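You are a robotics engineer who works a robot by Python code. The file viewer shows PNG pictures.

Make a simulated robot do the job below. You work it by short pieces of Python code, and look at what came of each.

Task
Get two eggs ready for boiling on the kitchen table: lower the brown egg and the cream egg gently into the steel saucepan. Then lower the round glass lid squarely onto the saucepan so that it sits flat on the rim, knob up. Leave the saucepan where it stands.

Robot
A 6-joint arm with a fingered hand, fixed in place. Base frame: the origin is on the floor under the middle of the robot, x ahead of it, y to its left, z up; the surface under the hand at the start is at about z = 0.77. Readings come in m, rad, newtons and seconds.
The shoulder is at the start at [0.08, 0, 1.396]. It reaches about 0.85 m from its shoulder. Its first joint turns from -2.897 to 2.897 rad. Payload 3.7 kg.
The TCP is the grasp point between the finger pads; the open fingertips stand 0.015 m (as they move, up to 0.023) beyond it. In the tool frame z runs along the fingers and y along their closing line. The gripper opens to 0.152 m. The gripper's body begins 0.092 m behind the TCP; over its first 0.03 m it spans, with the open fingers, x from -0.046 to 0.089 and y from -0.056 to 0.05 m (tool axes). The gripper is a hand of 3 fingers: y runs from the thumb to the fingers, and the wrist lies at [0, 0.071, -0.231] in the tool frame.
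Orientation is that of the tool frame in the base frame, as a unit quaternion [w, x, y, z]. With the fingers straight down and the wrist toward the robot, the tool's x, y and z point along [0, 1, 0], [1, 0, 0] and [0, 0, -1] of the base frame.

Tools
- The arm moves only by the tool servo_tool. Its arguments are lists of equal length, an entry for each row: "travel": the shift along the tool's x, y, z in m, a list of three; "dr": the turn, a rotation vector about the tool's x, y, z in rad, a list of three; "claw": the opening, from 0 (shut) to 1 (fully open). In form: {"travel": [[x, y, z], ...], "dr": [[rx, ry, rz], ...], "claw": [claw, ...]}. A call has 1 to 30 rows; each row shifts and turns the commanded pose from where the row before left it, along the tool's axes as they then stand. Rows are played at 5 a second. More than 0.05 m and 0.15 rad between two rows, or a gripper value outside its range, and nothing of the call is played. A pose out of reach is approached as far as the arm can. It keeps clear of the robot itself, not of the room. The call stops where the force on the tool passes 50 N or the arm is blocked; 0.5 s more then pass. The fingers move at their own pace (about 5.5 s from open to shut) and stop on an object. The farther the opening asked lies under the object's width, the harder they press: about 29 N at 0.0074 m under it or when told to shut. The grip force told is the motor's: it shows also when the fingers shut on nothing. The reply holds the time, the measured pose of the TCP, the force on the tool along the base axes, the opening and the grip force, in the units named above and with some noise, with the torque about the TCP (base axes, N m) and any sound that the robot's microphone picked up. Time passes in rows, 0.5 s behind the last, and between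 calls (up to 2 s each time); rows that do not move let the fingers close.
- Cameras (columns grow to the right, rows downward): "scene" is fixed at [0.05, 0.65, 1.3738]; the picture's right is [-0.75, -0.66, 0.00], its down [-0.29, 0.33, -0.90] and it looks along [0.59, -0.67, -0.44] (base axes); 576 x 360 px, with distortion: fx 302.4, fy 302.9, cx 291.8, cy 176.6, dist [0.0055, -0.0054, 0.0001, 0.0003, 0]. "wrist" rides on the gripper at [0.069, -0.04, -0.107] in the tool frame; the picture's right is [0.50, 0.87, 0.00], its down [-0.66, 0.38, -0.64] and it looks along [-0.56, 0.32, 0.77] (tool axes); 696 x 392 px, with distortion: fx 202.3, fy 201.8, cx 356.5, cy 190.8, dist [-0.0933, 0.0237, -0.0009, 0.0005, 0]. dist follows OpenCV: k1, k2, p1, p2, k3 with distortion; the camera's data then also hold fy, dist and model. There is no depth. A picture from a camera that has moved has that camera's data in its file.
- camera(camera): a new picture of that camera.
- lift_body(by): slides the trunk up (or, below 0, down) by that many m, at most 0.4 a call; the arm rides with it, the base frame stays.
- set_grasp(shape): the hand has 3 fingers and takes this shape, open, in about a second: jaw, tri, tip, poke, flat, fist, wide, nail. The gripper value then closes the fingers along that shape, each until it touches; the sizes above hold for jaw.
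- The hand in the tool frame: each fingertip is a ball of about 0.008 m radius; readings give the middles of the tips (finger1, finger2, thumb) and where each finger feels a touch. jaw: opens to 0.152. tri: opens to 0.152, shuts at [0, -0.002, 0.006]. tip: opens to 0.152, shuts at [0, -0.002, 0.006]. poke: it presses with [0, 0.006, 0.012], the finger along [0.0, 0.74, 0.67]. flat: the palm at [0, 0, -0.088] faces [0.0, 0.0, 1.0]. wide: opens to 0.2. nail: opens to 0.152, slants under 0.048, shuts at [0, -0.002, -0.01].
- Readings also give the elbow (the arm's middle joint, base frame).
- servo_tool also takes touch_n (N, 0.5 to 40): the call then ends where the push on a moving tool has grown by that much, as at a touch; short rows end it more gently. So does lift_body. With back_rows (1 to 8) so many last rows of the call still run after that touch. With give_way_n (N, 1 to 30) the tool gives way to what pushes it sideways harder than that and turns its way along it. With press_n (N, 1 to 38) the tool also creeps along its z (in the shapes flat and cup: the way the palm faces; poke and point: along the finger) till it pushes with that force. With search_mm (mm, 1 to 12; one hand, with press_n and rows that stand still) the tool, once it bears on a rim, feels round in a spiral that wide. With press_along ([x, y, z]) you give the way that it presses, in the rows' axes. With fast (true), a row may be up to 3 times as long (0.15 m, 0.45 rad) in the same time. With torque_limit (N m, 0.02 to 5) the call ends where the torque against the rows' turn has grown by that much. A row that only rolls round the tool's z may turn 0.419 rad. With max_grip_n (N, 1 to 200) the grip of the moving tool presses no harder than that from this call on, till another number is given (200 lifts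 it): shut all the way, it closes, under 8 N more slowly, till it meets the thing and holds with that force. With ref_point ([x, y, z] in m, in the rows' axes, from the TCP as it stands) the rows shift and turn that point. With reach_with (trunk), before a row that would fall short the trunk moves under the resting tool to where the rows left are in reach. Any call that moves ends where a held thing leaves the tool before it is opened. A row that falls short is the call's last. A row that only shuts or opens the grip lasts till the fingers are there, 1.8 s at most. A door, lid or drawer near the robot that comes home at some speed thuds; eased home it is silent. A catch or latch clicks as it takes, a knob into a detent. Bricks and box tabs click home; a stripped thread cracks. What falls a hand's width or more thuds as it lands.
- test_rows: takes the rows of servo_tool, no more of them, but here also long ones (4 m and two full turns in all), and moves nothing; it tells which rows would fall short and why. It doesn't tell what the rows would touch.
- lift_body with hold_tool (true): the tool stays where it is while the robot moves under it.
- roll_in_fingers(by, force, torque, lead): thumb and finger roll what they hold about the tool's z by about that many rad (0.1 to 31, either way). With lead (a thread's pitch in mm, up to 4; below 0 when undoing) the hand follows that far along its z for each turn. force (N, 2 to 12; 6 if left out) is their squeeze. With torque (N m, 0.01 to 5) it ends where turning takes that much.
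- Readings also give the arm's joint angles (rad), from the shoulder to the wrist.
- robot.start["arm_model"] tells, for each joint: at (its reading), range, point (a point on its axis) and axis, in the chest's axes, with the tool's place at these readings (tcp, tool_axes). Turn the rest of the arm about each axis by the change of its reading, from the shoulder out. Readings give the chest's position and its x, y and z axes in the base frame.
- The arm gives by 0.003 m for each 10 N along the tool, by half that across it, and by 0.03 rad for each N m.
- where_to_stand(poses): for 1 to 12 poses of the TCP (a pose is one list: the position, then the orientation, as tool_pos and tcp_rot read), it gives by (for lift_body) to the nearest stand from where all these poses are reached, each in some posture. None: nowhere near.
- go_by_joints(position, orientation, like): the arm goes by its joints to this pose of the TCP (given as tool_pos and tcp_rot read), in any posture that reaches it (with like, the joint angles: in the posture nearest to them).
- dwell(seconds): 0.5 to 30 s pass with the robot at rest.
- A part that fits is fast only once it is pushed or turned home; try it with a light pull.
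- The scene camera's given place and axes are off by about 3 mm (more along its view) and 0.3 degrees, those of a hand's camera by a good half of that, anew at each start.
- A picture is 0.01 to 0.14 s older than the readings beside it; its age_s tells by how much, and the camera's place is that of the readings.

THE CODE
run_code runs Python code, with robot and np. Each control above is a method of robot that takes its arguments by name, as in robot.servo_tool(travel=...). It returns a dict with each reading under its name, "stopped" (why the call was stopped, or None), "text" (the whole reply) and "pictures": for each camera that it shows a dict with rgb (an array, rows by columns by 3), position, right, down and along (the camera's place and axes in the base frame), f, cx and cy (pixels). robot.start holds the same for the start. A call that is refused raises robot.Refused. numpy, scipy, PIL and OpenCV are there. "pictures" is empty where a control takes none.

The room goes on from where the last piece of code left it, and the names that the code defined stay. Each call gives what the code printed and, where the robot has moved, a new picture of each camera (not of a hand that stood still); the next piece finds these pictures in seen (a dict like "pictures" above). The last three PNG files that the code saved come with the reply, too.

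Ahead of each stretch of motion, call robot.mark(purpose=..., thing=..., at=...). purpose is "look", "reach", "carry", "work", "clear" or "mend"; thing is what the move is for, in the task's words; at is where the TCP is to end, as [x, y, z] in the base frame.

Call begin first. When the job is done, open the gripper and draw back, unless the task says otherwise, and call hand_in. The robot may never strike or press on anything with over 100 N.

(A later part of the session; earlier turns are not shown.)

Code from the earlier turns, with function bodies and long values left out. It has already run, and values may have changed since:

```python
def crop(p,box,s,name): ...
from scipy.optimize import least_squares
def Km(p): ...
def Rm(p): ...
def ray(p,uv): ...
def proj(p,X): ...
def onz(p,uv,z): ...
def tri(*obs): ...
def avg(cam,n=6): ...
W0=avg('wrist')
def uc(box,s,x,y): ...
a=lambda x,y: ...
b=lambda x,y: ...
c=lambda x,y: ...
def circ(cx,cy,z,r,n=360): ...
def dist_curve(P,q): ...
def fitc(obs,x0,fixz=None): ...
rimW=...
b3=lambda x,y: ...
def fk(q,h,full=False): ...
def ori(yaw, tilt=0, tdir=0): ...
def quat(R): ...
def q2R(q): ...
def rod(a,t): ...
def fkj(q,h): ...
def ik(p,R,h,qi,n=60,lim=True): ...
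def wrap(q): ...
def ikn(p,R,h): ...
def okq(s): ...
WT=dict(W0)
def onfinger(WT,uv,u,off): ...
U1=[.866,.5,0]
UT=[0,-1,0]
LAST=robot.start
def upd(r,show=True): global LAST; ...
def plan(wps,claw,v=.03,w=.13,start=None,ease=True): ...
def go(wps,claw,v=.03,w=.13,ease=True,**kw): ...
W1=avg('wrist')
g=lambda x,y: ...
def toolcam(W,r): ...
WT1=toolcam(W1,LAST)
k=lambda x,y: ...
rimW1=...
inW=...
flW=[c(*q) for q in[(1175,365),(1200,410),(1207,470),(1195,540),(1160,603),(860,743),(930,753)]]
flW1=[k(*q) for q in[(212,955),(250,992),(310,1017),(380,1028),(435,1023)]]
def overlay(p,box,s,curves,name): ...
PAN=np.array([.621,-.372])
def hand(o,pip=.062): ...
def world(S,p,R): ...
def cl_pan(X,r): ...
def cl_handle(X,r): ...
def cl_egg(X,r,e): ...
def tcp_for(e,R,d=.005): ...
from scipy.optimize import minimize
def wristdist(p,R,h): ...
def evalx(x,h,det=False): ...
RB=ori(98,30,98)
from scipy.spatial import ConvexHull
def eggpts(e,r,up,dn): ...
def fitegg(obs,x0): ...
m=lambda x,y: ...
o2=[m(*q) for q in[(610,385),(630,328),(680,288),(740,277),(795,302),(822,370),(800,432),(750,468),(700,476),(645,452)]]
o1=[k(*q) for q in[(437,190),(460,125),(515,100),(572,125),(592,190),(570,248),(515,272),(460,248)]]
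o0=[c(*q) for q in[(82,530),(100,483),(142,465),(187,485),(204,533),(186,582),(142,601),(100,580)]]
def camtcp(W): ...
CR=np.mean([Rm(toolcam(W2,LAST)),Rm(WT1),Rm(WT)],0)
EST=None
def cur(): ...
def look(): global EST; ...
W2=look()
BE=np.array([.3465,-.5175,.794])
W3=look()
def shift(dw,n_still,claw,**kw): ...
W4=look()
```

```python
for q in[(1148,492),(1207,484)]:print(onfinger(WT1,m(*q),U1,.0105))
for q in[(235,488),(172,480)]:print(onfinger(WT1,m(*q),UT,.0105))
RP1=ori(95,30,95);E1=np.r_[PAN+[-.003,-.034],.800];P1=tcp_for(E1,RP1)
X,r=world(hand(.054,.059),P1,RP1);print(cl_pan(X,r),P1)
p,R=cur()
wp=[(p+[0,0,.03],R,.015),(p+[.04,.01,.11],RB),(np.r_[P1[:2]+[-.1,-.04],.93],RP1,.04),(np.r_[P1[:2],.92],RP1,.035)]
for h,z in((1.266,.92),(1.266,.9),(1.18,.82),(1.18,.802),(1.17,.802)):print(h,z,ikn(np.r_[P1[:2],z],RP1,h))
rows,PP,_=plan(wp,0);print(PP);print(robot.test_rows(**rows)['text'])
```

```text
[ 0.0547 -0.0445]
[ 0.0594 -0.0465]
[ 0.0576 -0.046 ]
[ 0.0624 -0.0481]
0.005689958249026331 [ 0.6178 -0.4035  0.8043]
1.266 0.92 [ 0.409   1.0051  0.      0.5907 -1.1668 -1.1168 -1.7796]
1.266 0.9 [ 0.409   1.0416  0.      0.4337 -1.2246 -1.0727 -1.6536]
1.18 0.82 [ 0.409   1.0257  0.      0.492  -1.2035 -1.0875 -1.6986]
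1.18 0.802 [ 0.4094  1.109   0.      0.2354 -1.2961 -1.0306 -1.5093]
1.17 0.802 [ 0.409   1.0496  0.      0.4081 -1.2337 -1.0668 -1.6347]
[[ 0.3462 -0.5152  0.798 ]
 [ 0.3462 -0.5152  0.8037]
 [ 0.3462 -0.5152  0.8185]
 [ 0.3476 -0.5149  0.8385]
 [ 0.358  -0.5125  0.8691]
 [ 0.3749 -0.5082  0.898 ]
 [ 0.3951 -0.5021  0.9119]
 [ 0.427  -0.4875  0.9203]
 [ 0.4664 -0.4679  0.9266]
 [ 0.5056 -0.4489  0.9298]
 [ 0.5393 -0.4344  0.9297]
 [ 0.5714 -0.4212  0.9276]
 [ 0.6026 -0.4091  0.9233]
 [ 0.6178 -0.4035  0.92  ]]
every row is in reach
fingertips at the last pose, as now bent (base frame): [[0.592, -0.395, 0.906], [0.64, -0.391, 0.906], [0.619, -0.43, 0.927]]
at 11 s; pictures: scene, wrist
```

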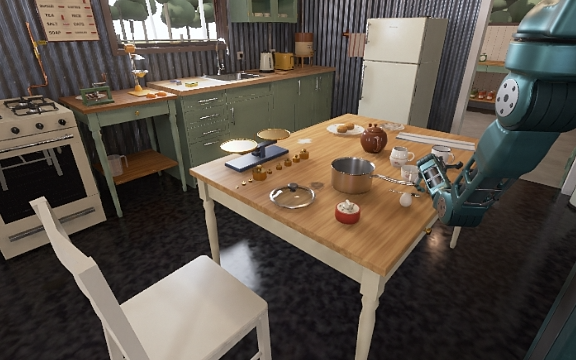

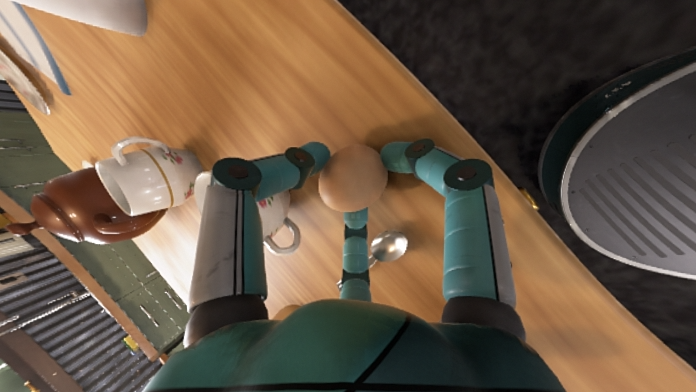

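```python
robot.mark(purpose='carry',thing='brown egg',at=P1.tolist())
go(wp,0)
W5=look();S5=avg('scene')
cv=[(circ(*PAN,.863,.089,90),'lime'),(circ(*PAN,.776,.082,90),'blue')]
overlay(W5,(100,0,600,340),3,cv,'a.png');overlay(S5,(290,90,450,210),8,cv,'b.png')
```

```text
clock: 13.7
tool_pos: [0.6154, -0.4011, 0.9182]
tcp_rot: [0.01, -0.044, 0.965, -0.259]
wrist_force: [0.9, 0.3, 0.2]
ft_torque: [-0.03, 0.02, 0.0]
grip_width: 0.0414
grip_force: 5.3
shape: jaw
fingertips: [[0.0242, 0.0137, 0.006], [-0.0243, 0.0145, 0.0056], [0.0001, -0.0284, 0.0059]]
touch: [[0.0172, 0.0105, 0.0056], [-0.0194, 0.0097, 0.0062], [-0.0009, -0.0216, 0.0043]]
joint angles: [0.408, 0.993, 0.0, 0.614, -1.162, -1.119, -1.796]
elbow: [0.3591, -0.1218, 1.1081]
joints allow a turn about the tool's z of: [0.175, -0.698]
trunk travel left (down, up): [-0.627, 0.213]
chest position: [-0.0, -0.001, 1.2658]
chest axes: [[1.0, 0.0, -0.0001], [0.0, 1.0, 0.0002], [0.0001, -0.0002, 1.0]] 
STOPPED: None
est [ 0.6171 -0.4031  0.9193]
at 14 s; pictures: scene, wrist, a.png, b.png
```

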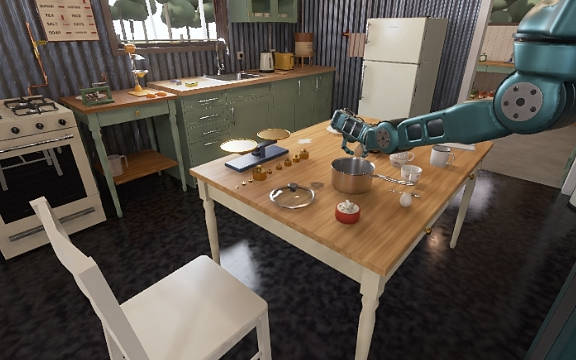

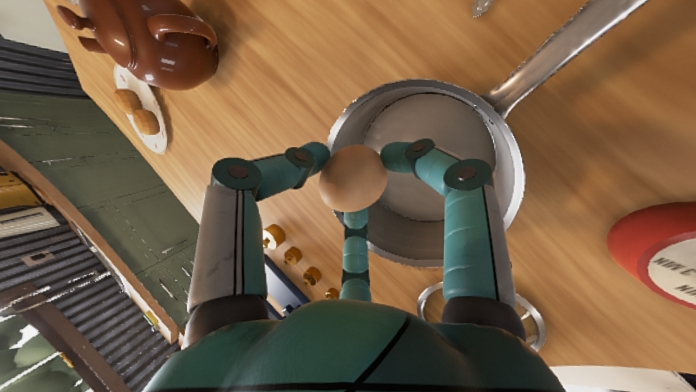

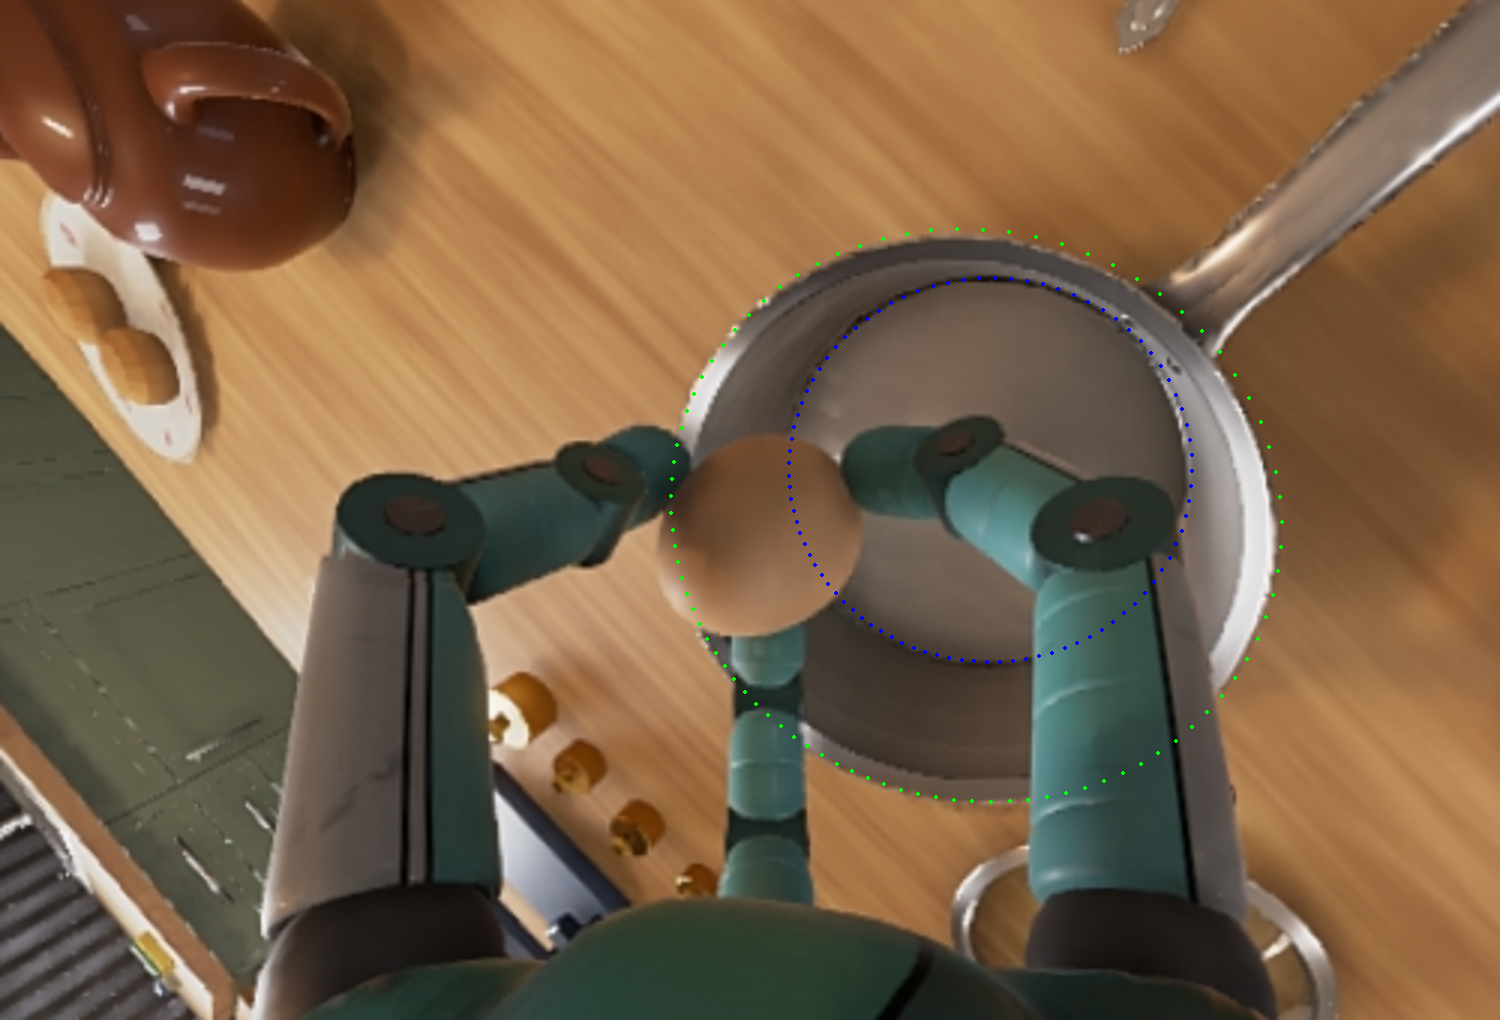

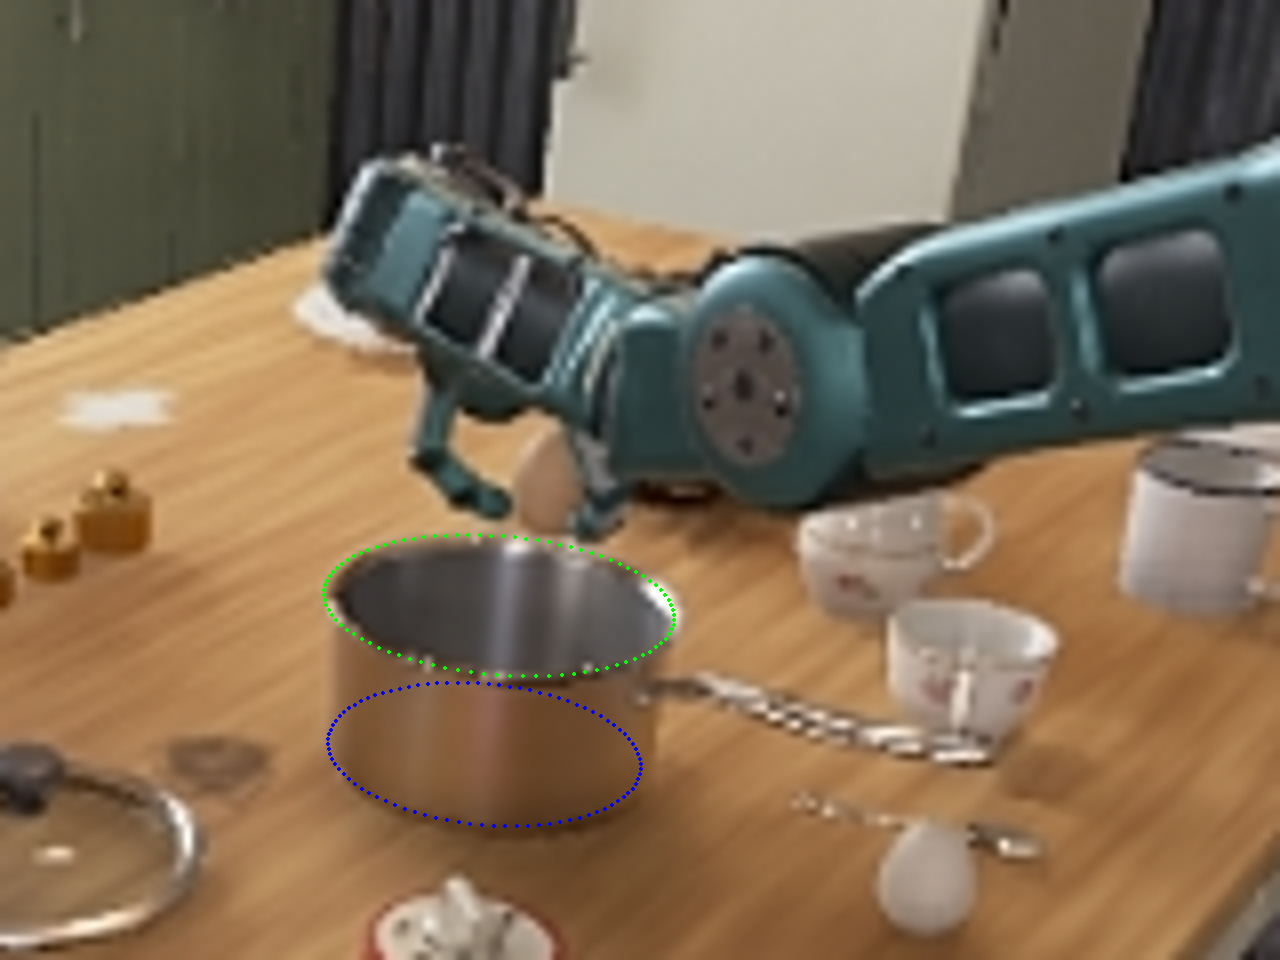

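```python
n5=lambda x,y:uc((100,0),3,x,y)
rim5=[n5(*q) for q in[(681,415),(715,350),(770,296),(850,254),(950,236),(1040,246),(1130,283),(1225,375),(1262,450),(1277,540),(1263,620),(1230,682),(1000,802),(920,796),(850,772),(810,746)]]
in5=[n5(*q) for q in[(702,425),(735,362),(790,310),(860,274),(950,259),(1030,268),(1110,300),(1200,385),(1232,455),(1244,540),(1230,615),(1000,779),(925,773),(860,750),(815,723)]]
fl5=[n5(*q) for q in[(800,400),(860,322),(920,289),(990,280),(1060,291),(1130,335),(1175,400),(1187,460),(1000,662),(930,654),(870,625)]]
print(fitc([(W0,rimW),(W1,rimW1),(W5,rim5)],[.62,-.37,.86,.09]))
print(fitc([(W0,inW[3:10]),(W5,in5)],[.62,-.37,.86,.08]))
print(fitc([(W0,flW),(W1,flW1),(W5,fl5)],[.62,-.37,.776,.08]))
```

```text
(array([ 0.6225, -0.372 ,  0.8621,  0.0892]), array([-0. ,  0.3, -0.4, -0.2,  0.1, -0.3, -0.3,  0.1, -0.2, -0.4,  0.2,  0.2,  0.2, -0.3, -0.1, -0. ,  0.4, -1.1, -1. ,  0.5, -0.4, -0.7, -1.3, -1.2, -0.3,
        1.4,  1.3,  0.5, -0.4, -0.7, -0.6, -0.1, -0.5, -0.3,  0.6,  0.9,  0.6, -0. ,  0.3,  0.1, -1. ]))
(array([ 0.6239, -0.372 ,  0.8524,  0.0857]), array([-0.6,  0.4,  0.4, -0.5, -0. , -0.4, -0.1,  0.9,  0.9,  0. , -0.3, -0.7, -0.4,  0.2,  0.3, -0.2,  0.1,  0.5,  0.6,  0.2, -0.6, -1.1]))
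(array([ 0.6212, -0.3728,  0.7793,  0.0811]), array([ 0.5,  0.3, -0. ,  0.4, -0.2, -0.3,  0.2, -0.6,  0.1, -0.1,  0.1,  0.3,  0.2,  0.1,  0.4, -0.4,  0.2, -0. ,  0. , -0.5, -0.1, -0.2, -0.4]))
at 14 s; pictures: none, as the robot has not moved
```

```python
PAN=np.array([.622,-.372])
upd(robot.lift_body(by=-.105))
W6=look()
def down(dist,step,claw,touch,lat=(0,0),**kw):
    p,R=cur();n=int(np.ceil(dist/step));D=np.tile([0,0,-step],(n,1)).astype(float);D[:2,:2]=np.array(lat)/2
    return upd(robot.servo_tool(travel=(D@R).tolist(),dr=[[0,0,0]]*n,claw=[claw]*n,touch_n=touch,**kw))
if np.linalg.norm(LAST['wrist_force'])<2.5:
    down(cur()[0][2]-.797,.0012,0,1.5)
W7=look();S7=avg('scene')
crop(W7,(100,0,600,340),3,'a.png')
```

```text
clock: 15.6
tool_pos: [0.6158, -0.4023, 0.8136]
tcp_rot: [0.01, -0.044, 0.965, -0.259]
wrist_force: [-0.2, -0.3, -1.0]
ft_torque: [-0.02, -0.02, 0.0]
grip_width: 0.0414
grip_force: 5.3
shape: jaw
fingertips: [[0.0242, 0.0137, 0.006], [-0.0243, 0.0145, 0.0056], [0.0001, -0.0284, 0.0059]]
touch: [[0.0183, 0.0113, 0.0051], [-0.0186, 0.0096, 0.0061], [-0.0016, -0.0216, 0.0042]]
joint angles: [0.41, 0.995, 0.0, 0.607, -1.162, -1.115, -1.791]
elbow: [0.3579, -0.1213, 1.003]
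trunk travel left (down, up): [-0.522, 0.318]
chest position: [-0.0009, -0.0001, 1.1618]
chest axes: [[1.0, 0.0, 0.0001], [0.0, 1.0, 0.0001], [-0.0001, -0.0001, 1.0]] 
STOPPED: None
est [ 0.6176 -0.4027  0.8136]
clock: 18.5
tool_pos: [0.6171, -0.4023, 0.802]
tcp_rot: [0.01, -0.044, 0.965, -0.258]
wrist_force: [0.1, -0.1, 0.3]
ft_torque: [-0.01, -0.01, 0.03]
grip_width: 0.0417
grip_force: 4.7
shape: jaw
fingertips: [[0.0242, 0.0137, 0.006], [-0.0243, 0.0145, 0.0056], [0.0001, -0.0284, 0.0059]]
touch: [[0.0179, 0.0107, 0.0056], [-0.0193, 0.0103, 0.0057], [-0.001, -0.0219, 0.0035]]
joint angles: [0.41, 1.012, 0.0, 0.525, -1.192, -1.091, -1.723]
elbow: [0.3609, -0.1263, 1.0087]
joints allow a turn about the tool's z of: [0.0, -0.698]
trunk travel left (down, up): [-0.522, 0.318]
chest position: [-0.0009, 0.0, 1.1618]
chest axes: [[1.0, 0.0, 0.0001], [0.0, 1.0, 0.0], [-0.0001, 0.0, 1.0]]
stopped in row 12: the force on the tool changed by as much as was asked; the commanded pose now lies on the row's line, as far along as the tool got 
STOPPED: stopped in row 12: the force on the tool changed by as much as was asked; the commanded pose now lies on the row's line, as far along as the tool got
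est [ 0.6175 -0.4031  0.8026]
at 18 s; pictures: scene, wrist, a.png
```

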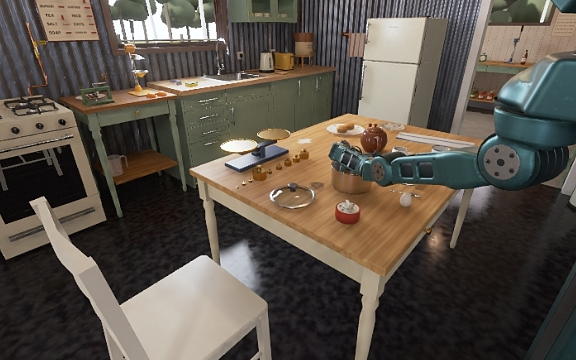

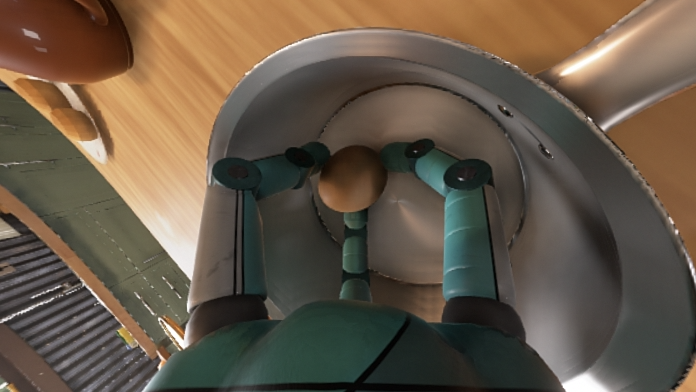

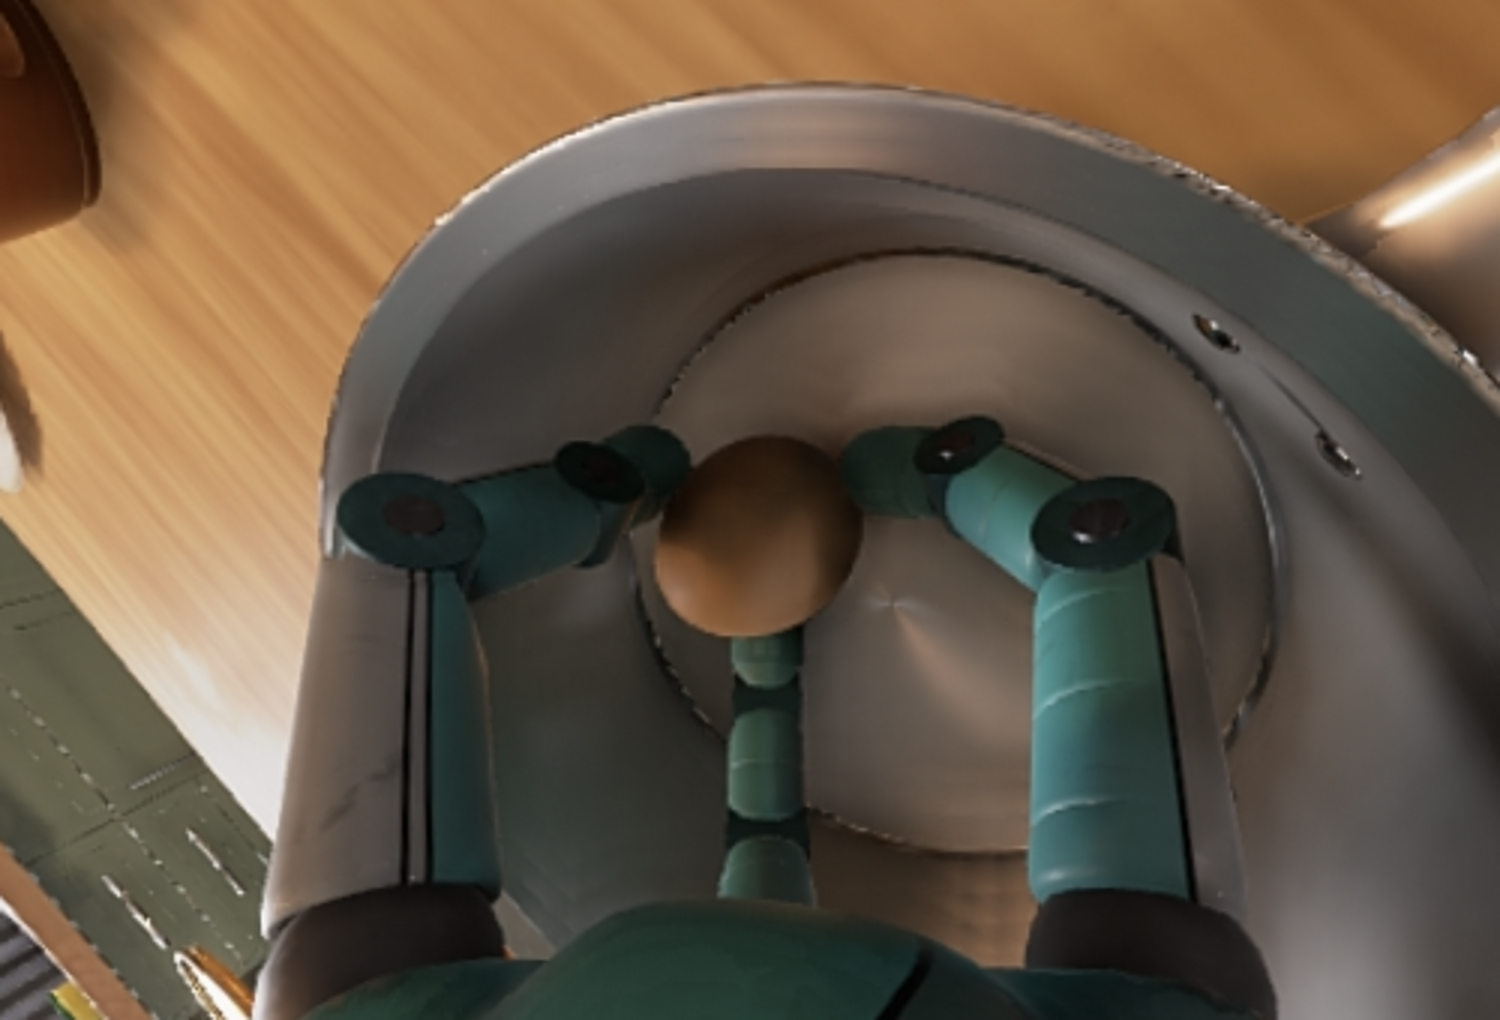

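```python
robot.mark(purpose='clear',thing='brown egg',at=[.617,-.400,.92])
p,R=cur();D=np.array([[0,0,0]]*4+[[0,.001,.004],[0,.002,.009]])
upd(robot.servo_tool(travel=(D@R).tolist(),dr=[[0,0,0]]*6,claw=[.36]*6))
if not LAST['stopped'] and 'touch:' not in LAST['text']:
    upd(robot.lift_body(by=.105))
W8=look();S8=avg('scene')
overlay(W8,(100,0,600,340),3,[(eggpts([.618,-.406,.798],.021,.033,.023)[::17],'lime')],'a.png')
```

```text
clock: 21.0
tool_pos: [0.6158, -0.3993, 0.8136]
tcp_rot: [0.011, -0.044, 0.965, -0.258]
wrist_force: [0.4, 0.2, 0.1]
ft_torque: [0.0, 0.0, 0.0]
grip_width: 0.0561
grip_force: 0.0
shape: jaw
fingertips: [[0.0297, 0.0182, 0.0055], [-0.0307, 0.018, 0.006], [-0.0001, -0.0364, 0.0062]]
joint angles: [0.405, 0.977, 0.0, 0.648, -1.152, -1.129, -1.813]
elbow: [0.3564, -0.1198, 0.9963]
joints allow a turn about the tool's z of: [0.175, -0.698]
trunk travel left (down, up): [-0.522, 0.318]
chest position: [-0.0008, 0.0, 1.1618]
chest axes: [[1.0, 0.0, 0.0], [0.0, 1.0, 0.0], [0.0, 0.0, 1.0]] 
STOPPED: None
clock: 22.8
tool_pos: [0.6147, -0.3987, 0.9198]
tcp_rot: [0.01, -0.045, 0.965, -0.258]
wrist_force: [0.2, -0.1, 0.8]
ft_torque: [0.02, 0.0, 0.03]
grip_width: 0.0561
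grip_force: 0.1
shape: jaw
fingertips: [[0.0297, 0.0182, 0.0055], [-0.0307, 0.018, 0.006], [-0.0001, -0.0364, 0.0062]]
joint angles: [0.405, 0.981, 0.0, 0.639, -1.155, -1.126, -1.806]
elbow: [0.3559, -0.1194, 1.1054]
trunk travel left (down, up): [-0.627, 0.213]
chest position: [-0.0003, -0.001, 1.2673]
chest axes: [[1.0, 0.0, -0.0002], [0.0, 1.0, 0.0002], [0.0002, -0.0002, 1.0]] 
STOPPED: None
est [ 0.6173 -0.3985  0.9193]
at 23 s; pictures: scene, wrist, a.png
```

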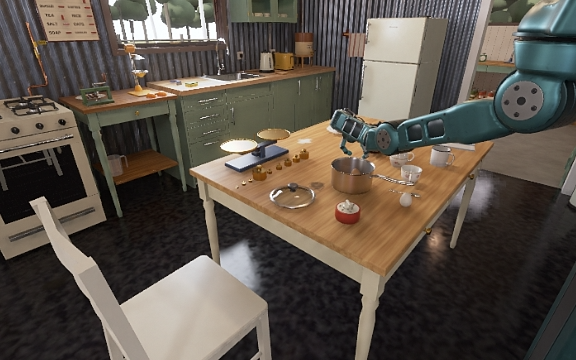

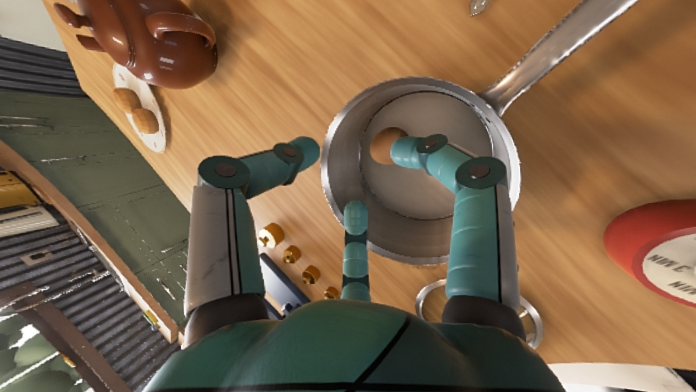

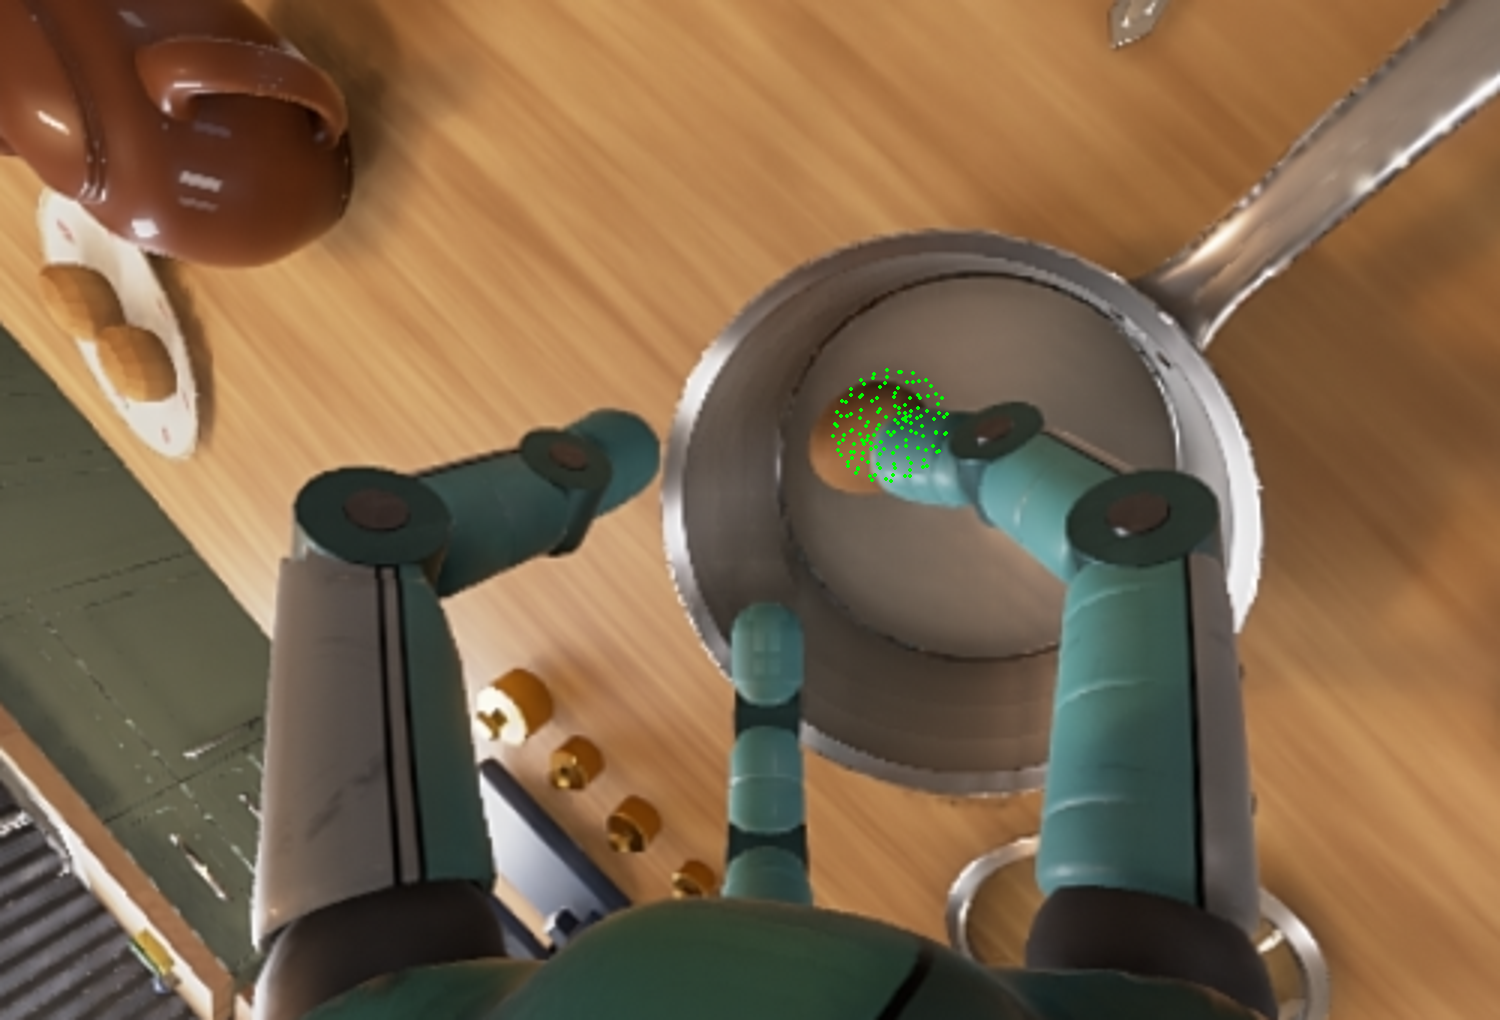

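```python
W8=look();crop(W8,(350,105,440,185),12,'a.png')
EB=onz(W8,n5(870,436),.801);print(EB)
RC=ori(103,13,223);CE=np.array([.380,-.358,.794]);PC=tcp_for(CE,RC,.0055)
PRE=PC+[-.062,.005,.022]
p,R=cur()
wp=[([.46,-.365,.935],ori(100,16,150),.045),([.335,-.353,.915],RC,.04),(PRE+[-.008,0,.05],RC,.025),(PRE,RC,.02)]
rows,PP,RR=plan(wp,.45)
q=np.array(LAST['joint angles'])
for p_,R_ in list(zip(PP,RR.as_matrix()))+[(PRE+(PC-PRE)*t,RC) for t in(.25,.5,.75,1)]:
    X,r=world(hand(.068,.064),p_,R_);q,e=ik(p_,R_,1.267,q);J=fkj(q,1.267)[3]
    print(p_.round(3),'handle %.0f egg %.0f table %.0f'%(1e3*cl_handle(X,r),1e3*cl_egg(X,r,CE),1e3*((X[:,2]-r).min()-.77)),q.round(2),round(e,4),J[2].round(2))
print(robot.test_rows(**rows)['text'])
```

```text
est [ 0.6173 -0.3985  0.9193]
[ 0.6262 -0.4092  0.801 ]
[ 0.617 -0.398  0.919] handle 41 egg 189 table 126 [ 0.4   0.98  0.    0.63 -1.16 -1.13 -1.8 ] 0.0001 [ 0.36 -0.12  1.11]
[ 0.596 -0.393  0.924] handle 33 egg 172 table 130 [ 0.43  0.85  0.    0.96 -1.02 -1.19 -2.  ] 0.0 [ 0.33 -0.12  1.07]
[ 0.553 -0.382  0.93 ] handle 38 egg 142 table 136 [ 0.49  0.7   0.    1.34 -0.81 -1.29 -2.24] 0.0 [ 0.3  -0.12  1.03]
[ 0.512 -0.374  0.934] handle 41 egg 117 table 139 [ 0.57  0.6   0.    1.6  -0.62 -1.39 -2.39] 0.0 [ 0.27 -0.12  1.01]
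[ 0.472 -0.367  0.935] handle 42 egg 95 table 140 [ 0.66  0.53  0.    1.79 -0.45 -1.49 -2.49] 0.0001 [ 0.24 -0.13  0.99]
[ 0.431 -0.361  0.934] handle 43 egg 83 table 140 [ 0.76  0.49  0.    1.9  -0.31 -1.59 -2.58] 0.0 [ 0.22 -0.13  0.98]
[ 0.388 -0.357  0.929] handle 46 egg 84 table 137 [ 0.86  0.46  0.    1.97 -0.19 -1.7  -2.66] 0.0 [ 0.2  -0.14  0.98]
[ 0.351 -0.354  0.921] handle 39 egg 85 table 131 [ 0.96  0.44  0.    2.   -0.09 -1.78 -2.72] 0.0 [ 0.18 -0.15  0.97]
[ 0.329 -0.353  0.911] handle 35 egg 79 table 122 [ 1.02  0.43  0.    1.99 -0.03 -1.8  -2.76] 0.0 [ 0.17 -0.15  0.97]
[ 0.314 -0.354  0.89 ] handle 36 egg 70 table 101 [ 1.06  0.37  0.    1.98 -0.01 -1.75 -2.79] 0.0 [ 0.16 -0.14  0.96]
[ 0.309 -0.354  0.868] handle 38 egg 55 table 79 [ 1.07  0.33  0.    1.96  0.   -1.67 -2.8 ] 0.0 [ 0.15 -0.13  0.96]
[ 0.31  -0.354  0.849] handle 38 egg 41 table 60 [ 1.07  0.3   0.    1.92  0.   -1.61 -2.8 ] 0.0 [ 0.14 -0.12  0.95]
[ 0.313 -0.354  0.83 ] handle 36 egg 29 table 42 [ 1.06  0.28  0.    1.87 -0.   -1.54 -2.79] 0.0 [ 0.14 -0.11  0.95]
[ 0.317 -0.354  0.821] handle 34 egg 24 table 33 [ 1.05  0.27  0.    1.84 -0.01 -1.5  -2.78] 0.0 [ 0.14 -0.11  0.95]
[ 0.333 -0.355  0.816] handle 28 egg 13 table 27 [ 1.02  0.29  0.    1.79 -0.03 -1.47 -2.75] 0.0 [ 0.15 -0.11  0.95]
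[ 0.348 -0.356  0.81 ] handle 22 egg 7 table 22 [ 0.99  0.31  0.    1.74 -0.05 -1.44 -2.72] 0.0 [ 0.16 -0.12  0.95]
[ 0.364 -0.358  0.805] handle 18 egg 6 table 16 [ 0.95  0.33  0.    1.68 -0.07 -1.41 -2.69] 0.0 [ 0.16 -0.12  0.96]
[ 0.379 -0.359  0.799] handle 14 egg 13 table 11 [ 0.92  0.36  0.    1.62 -0.08 -1.37 -2.66] 0.0 [ 0.17 -0.12  0.96]
every row is in reach
fingertips at the last pose, as now bent (base frame): [[0.284, -0.342, 0.812], [0.342, -0.329, 0.824], [0.325, -0.388, 0.812]]
at 23 s; pictures: scene, wrist, a.png
```

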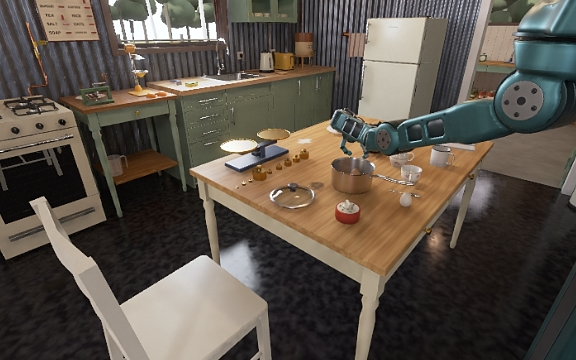

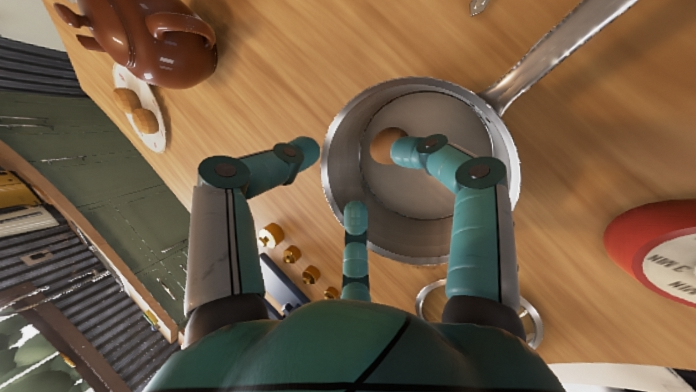

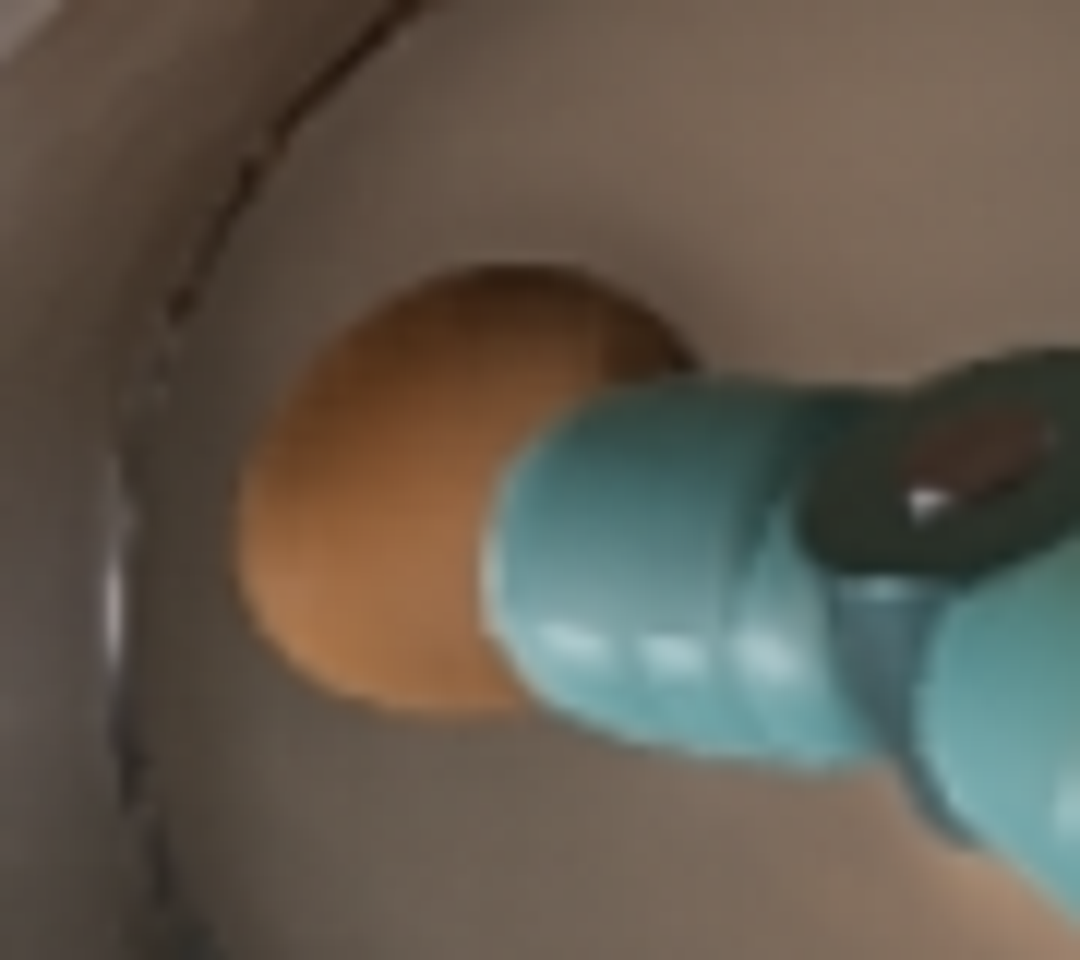

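```python
H=hand(.054,.060)
def ev2(x,det=False):
    y2,t2,r2=x[:3];e2=np.r_[PAN+x[3:5]/1000,.798];R2=ori(y2,t2,y2+r2);p2=tcp_for(e2,R2);X2,r=world(H,p2,R2)
    c_=np.array([cl_pan(X2,r),cl_egg(X2,r,EB),np.linalg.norm(EB-e2)-.044])*1000
    if det:return c_.round(1),ikn(p2,R2,1.15)
    return np.log(np.exp(-c_*1.5).sum())/1.5+1000*max(0,wristdist(p2,R2,1.15)-.604)+max(0,y2-130)+max(0,t2-15)
x0=np.array([128,13,120,3,18.]);r=minimize(ev2,x0,method='Nelder-Mead',options=dict(initial_simplex=x0+np.r_[np.zeros((1,5)),np.diag([-5,2,-10,3,3])]));X2=r.x;print(X2,ev2(X2,True))
RC=ori(103,15,103+X2[2]);PC=tcp_for(CE,RC,.0055);PRE=PC+[-.06,.014,.022]
wp=[([.46,-.365,.935],ori(100,16,150),.045),([.338,-.347,.915],RC,.04),(PRE+[-.008,0,.05],RC,.025),(PRE,RC,.02)]
for t in(0,.25,.5,.75,1):
    X,r=world(hand(.074,.065),PRE+(PC-PRE)*t,RC);print(t,round(1e3*cl_handle(X,r)),round(1e3*cl_egg(X,r,CE)))
rows,PP,RR=plan(wp,.49);t=robot.test_rows(**rows)['text'];print(t)
if t.startswith('every') and 90<X2[2]<140:
    robot.mark(purpose='reach',thing='cream egg',at=PC.tolist())
    go(wp,.49)
    W9=look();overlay(W9,(180,50,530,330),4,[(eggpts(CE,.021,.033,.023)[::17],'lime'),(circ(.377,-.372,.864,.0135,20),'red')],'a.png')
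```

```text
[130.      14.7429 103.0687  13.1381  14.1223] (array([7.7, 8.8, 8.2]), array([ 0.6376,  1.1467,  0.    ,  0.5124,  0.0603, -0.9822, -2.8315]))
0 38 30
0.25 30 20
0.5 26 13
0.75 20 11
1 16 16
every row is in reach
fingertips at the last pose, as now bent (base frame): [[0.287, -0.333, 0.809], [0.344, -0.32, 0.825], [0.327, -0.379, 0.814]]
clock: 25.8
tool_pos: [0.3179, -0.3439, 0.8216]
tcp_rot: [0.121, -0.113, 0.985, 0.043]
wrist_force: [-0.3, 0.0, -0.1]
ft_torque: [-0.01, 0.02, 0.03]
grip_width: 0.0746
grip_force: 0.0
shape: jaw
fingertips: [[0.039, 0.0228, 0.0056], [-0.0385, 0.0235, 0.0053], [-0.0004, -0.0452, 0.0059]]
joint angles: [1.061, 0.208, 0.0, 1.92, 0.023, -1.447, -2.765]
elbow: [0.1306, -0.093, 0.9423]
joints allow a turn about the tool's z of: [1.047, -0.175]
trunk travel left (down, up): [-0.627, 0.213]
chest position: [-0.0006, -0.001, 1.2673]
chest axes: [[1.0, 0.0, 0.0], [0.0, 1.0, 0.0002], [0.0, -0.0002, 1.0]] 
STOPPED: None
est [ 0.3188 -0.3448  0.8222]
at 26 s; pictures: scene, wrist, a.png
```

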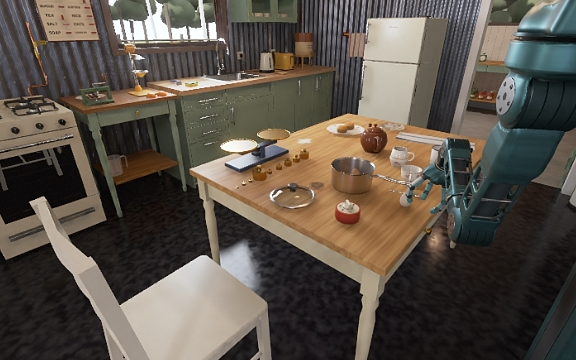

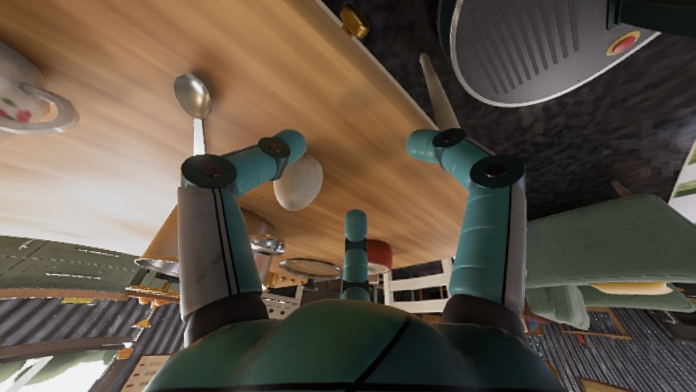

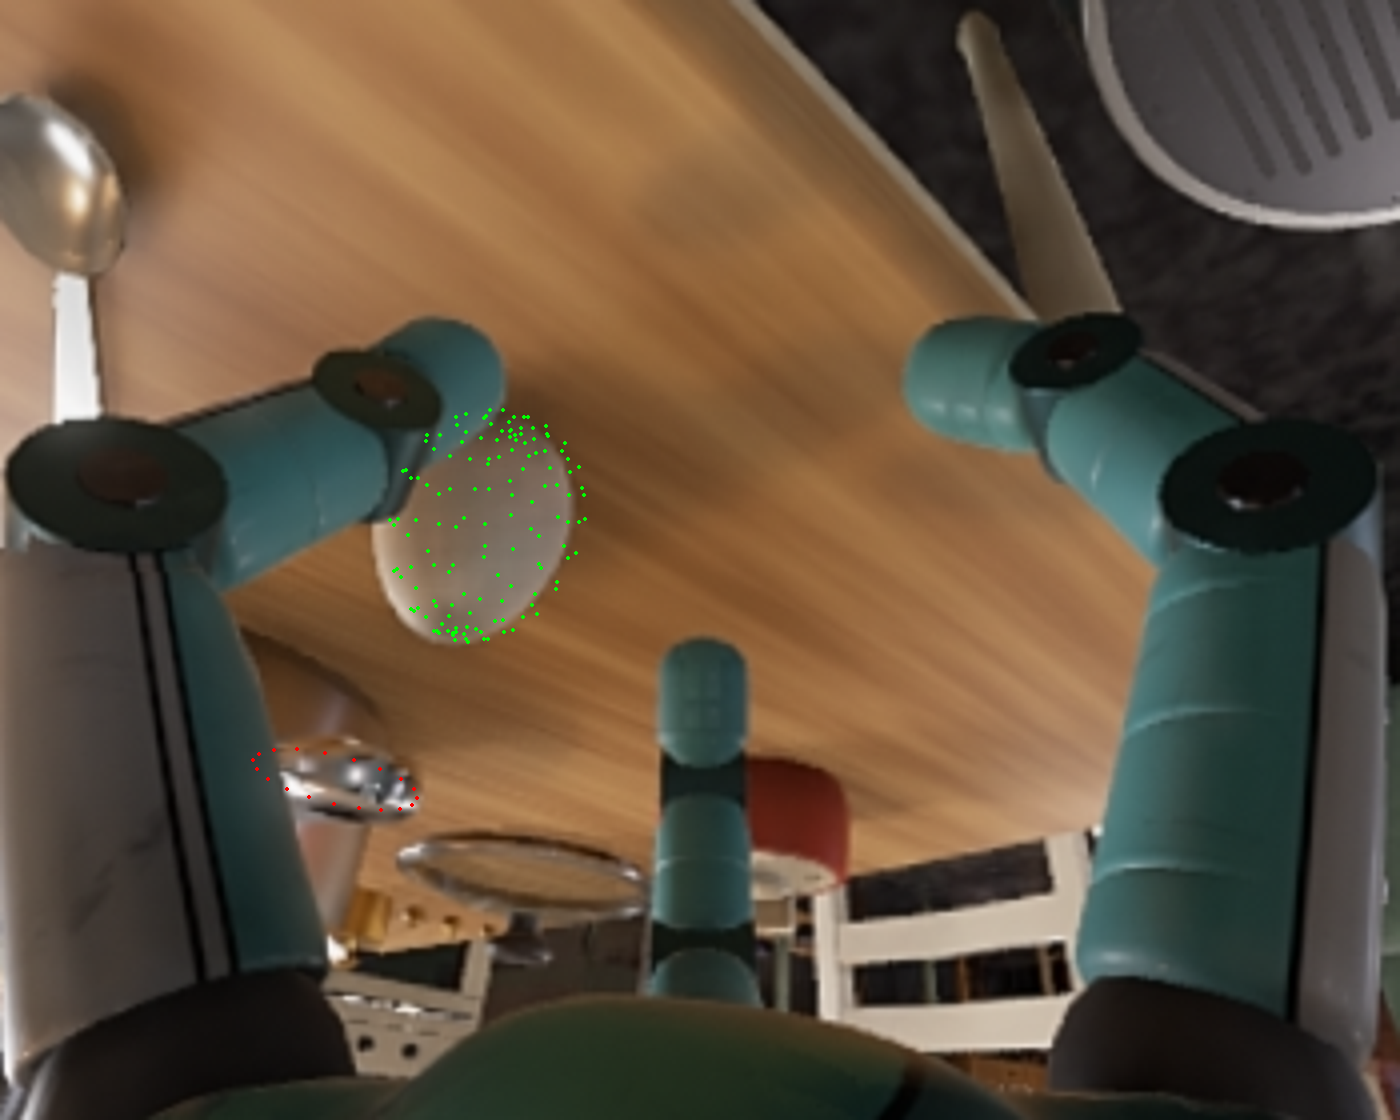

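```python
o9=[m(*q) for q in[(373,540),(383,595),(415,634),(455,644),(505,630),(550,580),(573,515),(563,455),(530,420)]]
oc0=[c(*q) for q in[(412,110),(425,65),(455,35),(495,23),(535,40),(560,80),(565,112)]]
oc1=[k(*q) for q in[(765,535),(740,555),(730,590),(745,630),(780,653),(850,620)]]
x,res=fitegg([(W9,o9),(W0,oc0),(W1,oc1)],[.38,-.359,.794,.0215,.034,.023]);print(x,res)
CE=x[:3].copy();CE[2]=.794
PC=tcp_for(CE,RC,.0045);print(PC)
if np.linalg.norm(CE-[.381,-.360,.794])<.004:
    go([(PC+[-.02,.005,.006],RC,.016),(PC,RC,.01)],.49)
    W10=look();overlay(W10,(180,50,530,330),4,[(eggpts(CE,.021,.033,.023)[::17],'lime'),(circ(.377,-.372,.864,.0135,20),'red')],'a.png')
    crop(avg('scene'),(340,130,490,240),8,'b.png')
```

```text
[ 0.3814 -0.3614  0.7932  0.0211  0.0355  0.0227] [-0.5 -0.1  0.  -0.1  0.9  0.9  0.6  0.3 -0.2  0.3  0.3 -0.3 -0.7 -1.  -0.7 -0.1 -0.6  0.4  1.   1.  -0.2 -1.5  0.5 -0.1]
[ 0.3804 -0.3619  0.7983]
clock: 27.5
tool_pos: [0.3795, -0.3619, 0.7972]
tcp_rot: [0.121, -0.113, 0.985, 0.043]
wrist_force: [-0.4, 0.0, -0.6]
ft_torque: [-0.02, 0.0, 0.01]
grip_width: 0.0746
grip_force: 0.0
shape: jaw
fingertips: [[0.039, 0.0228, 0.0056], [-0.0385, 0.0235, 0.0053], [-0.0004, -0.0452, 0.0059]]
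joint angles: [0.948, 0.314, 0.0, 1.665, -0.052, -1.3, -2.66]
elbow: [0.1631, -0.1148, 0.9543]
joints allow a turn about the tool's z of: [1.396, -0.175]
trunk travel left (down, up): [-0.627, 0.213]
chest position: [-0.0006, -0.001, 1.2673]
chest axes: [[1.0, 0.0, 0.0], [0.0, 1.0, 0.0002], [0.0, -0.0002, 1.0]] 
STOPPED: None
est [ 0.3796 -0.3622  0.7978]
at 28 s; pictures: scene, wrist, a.png, b.png
```

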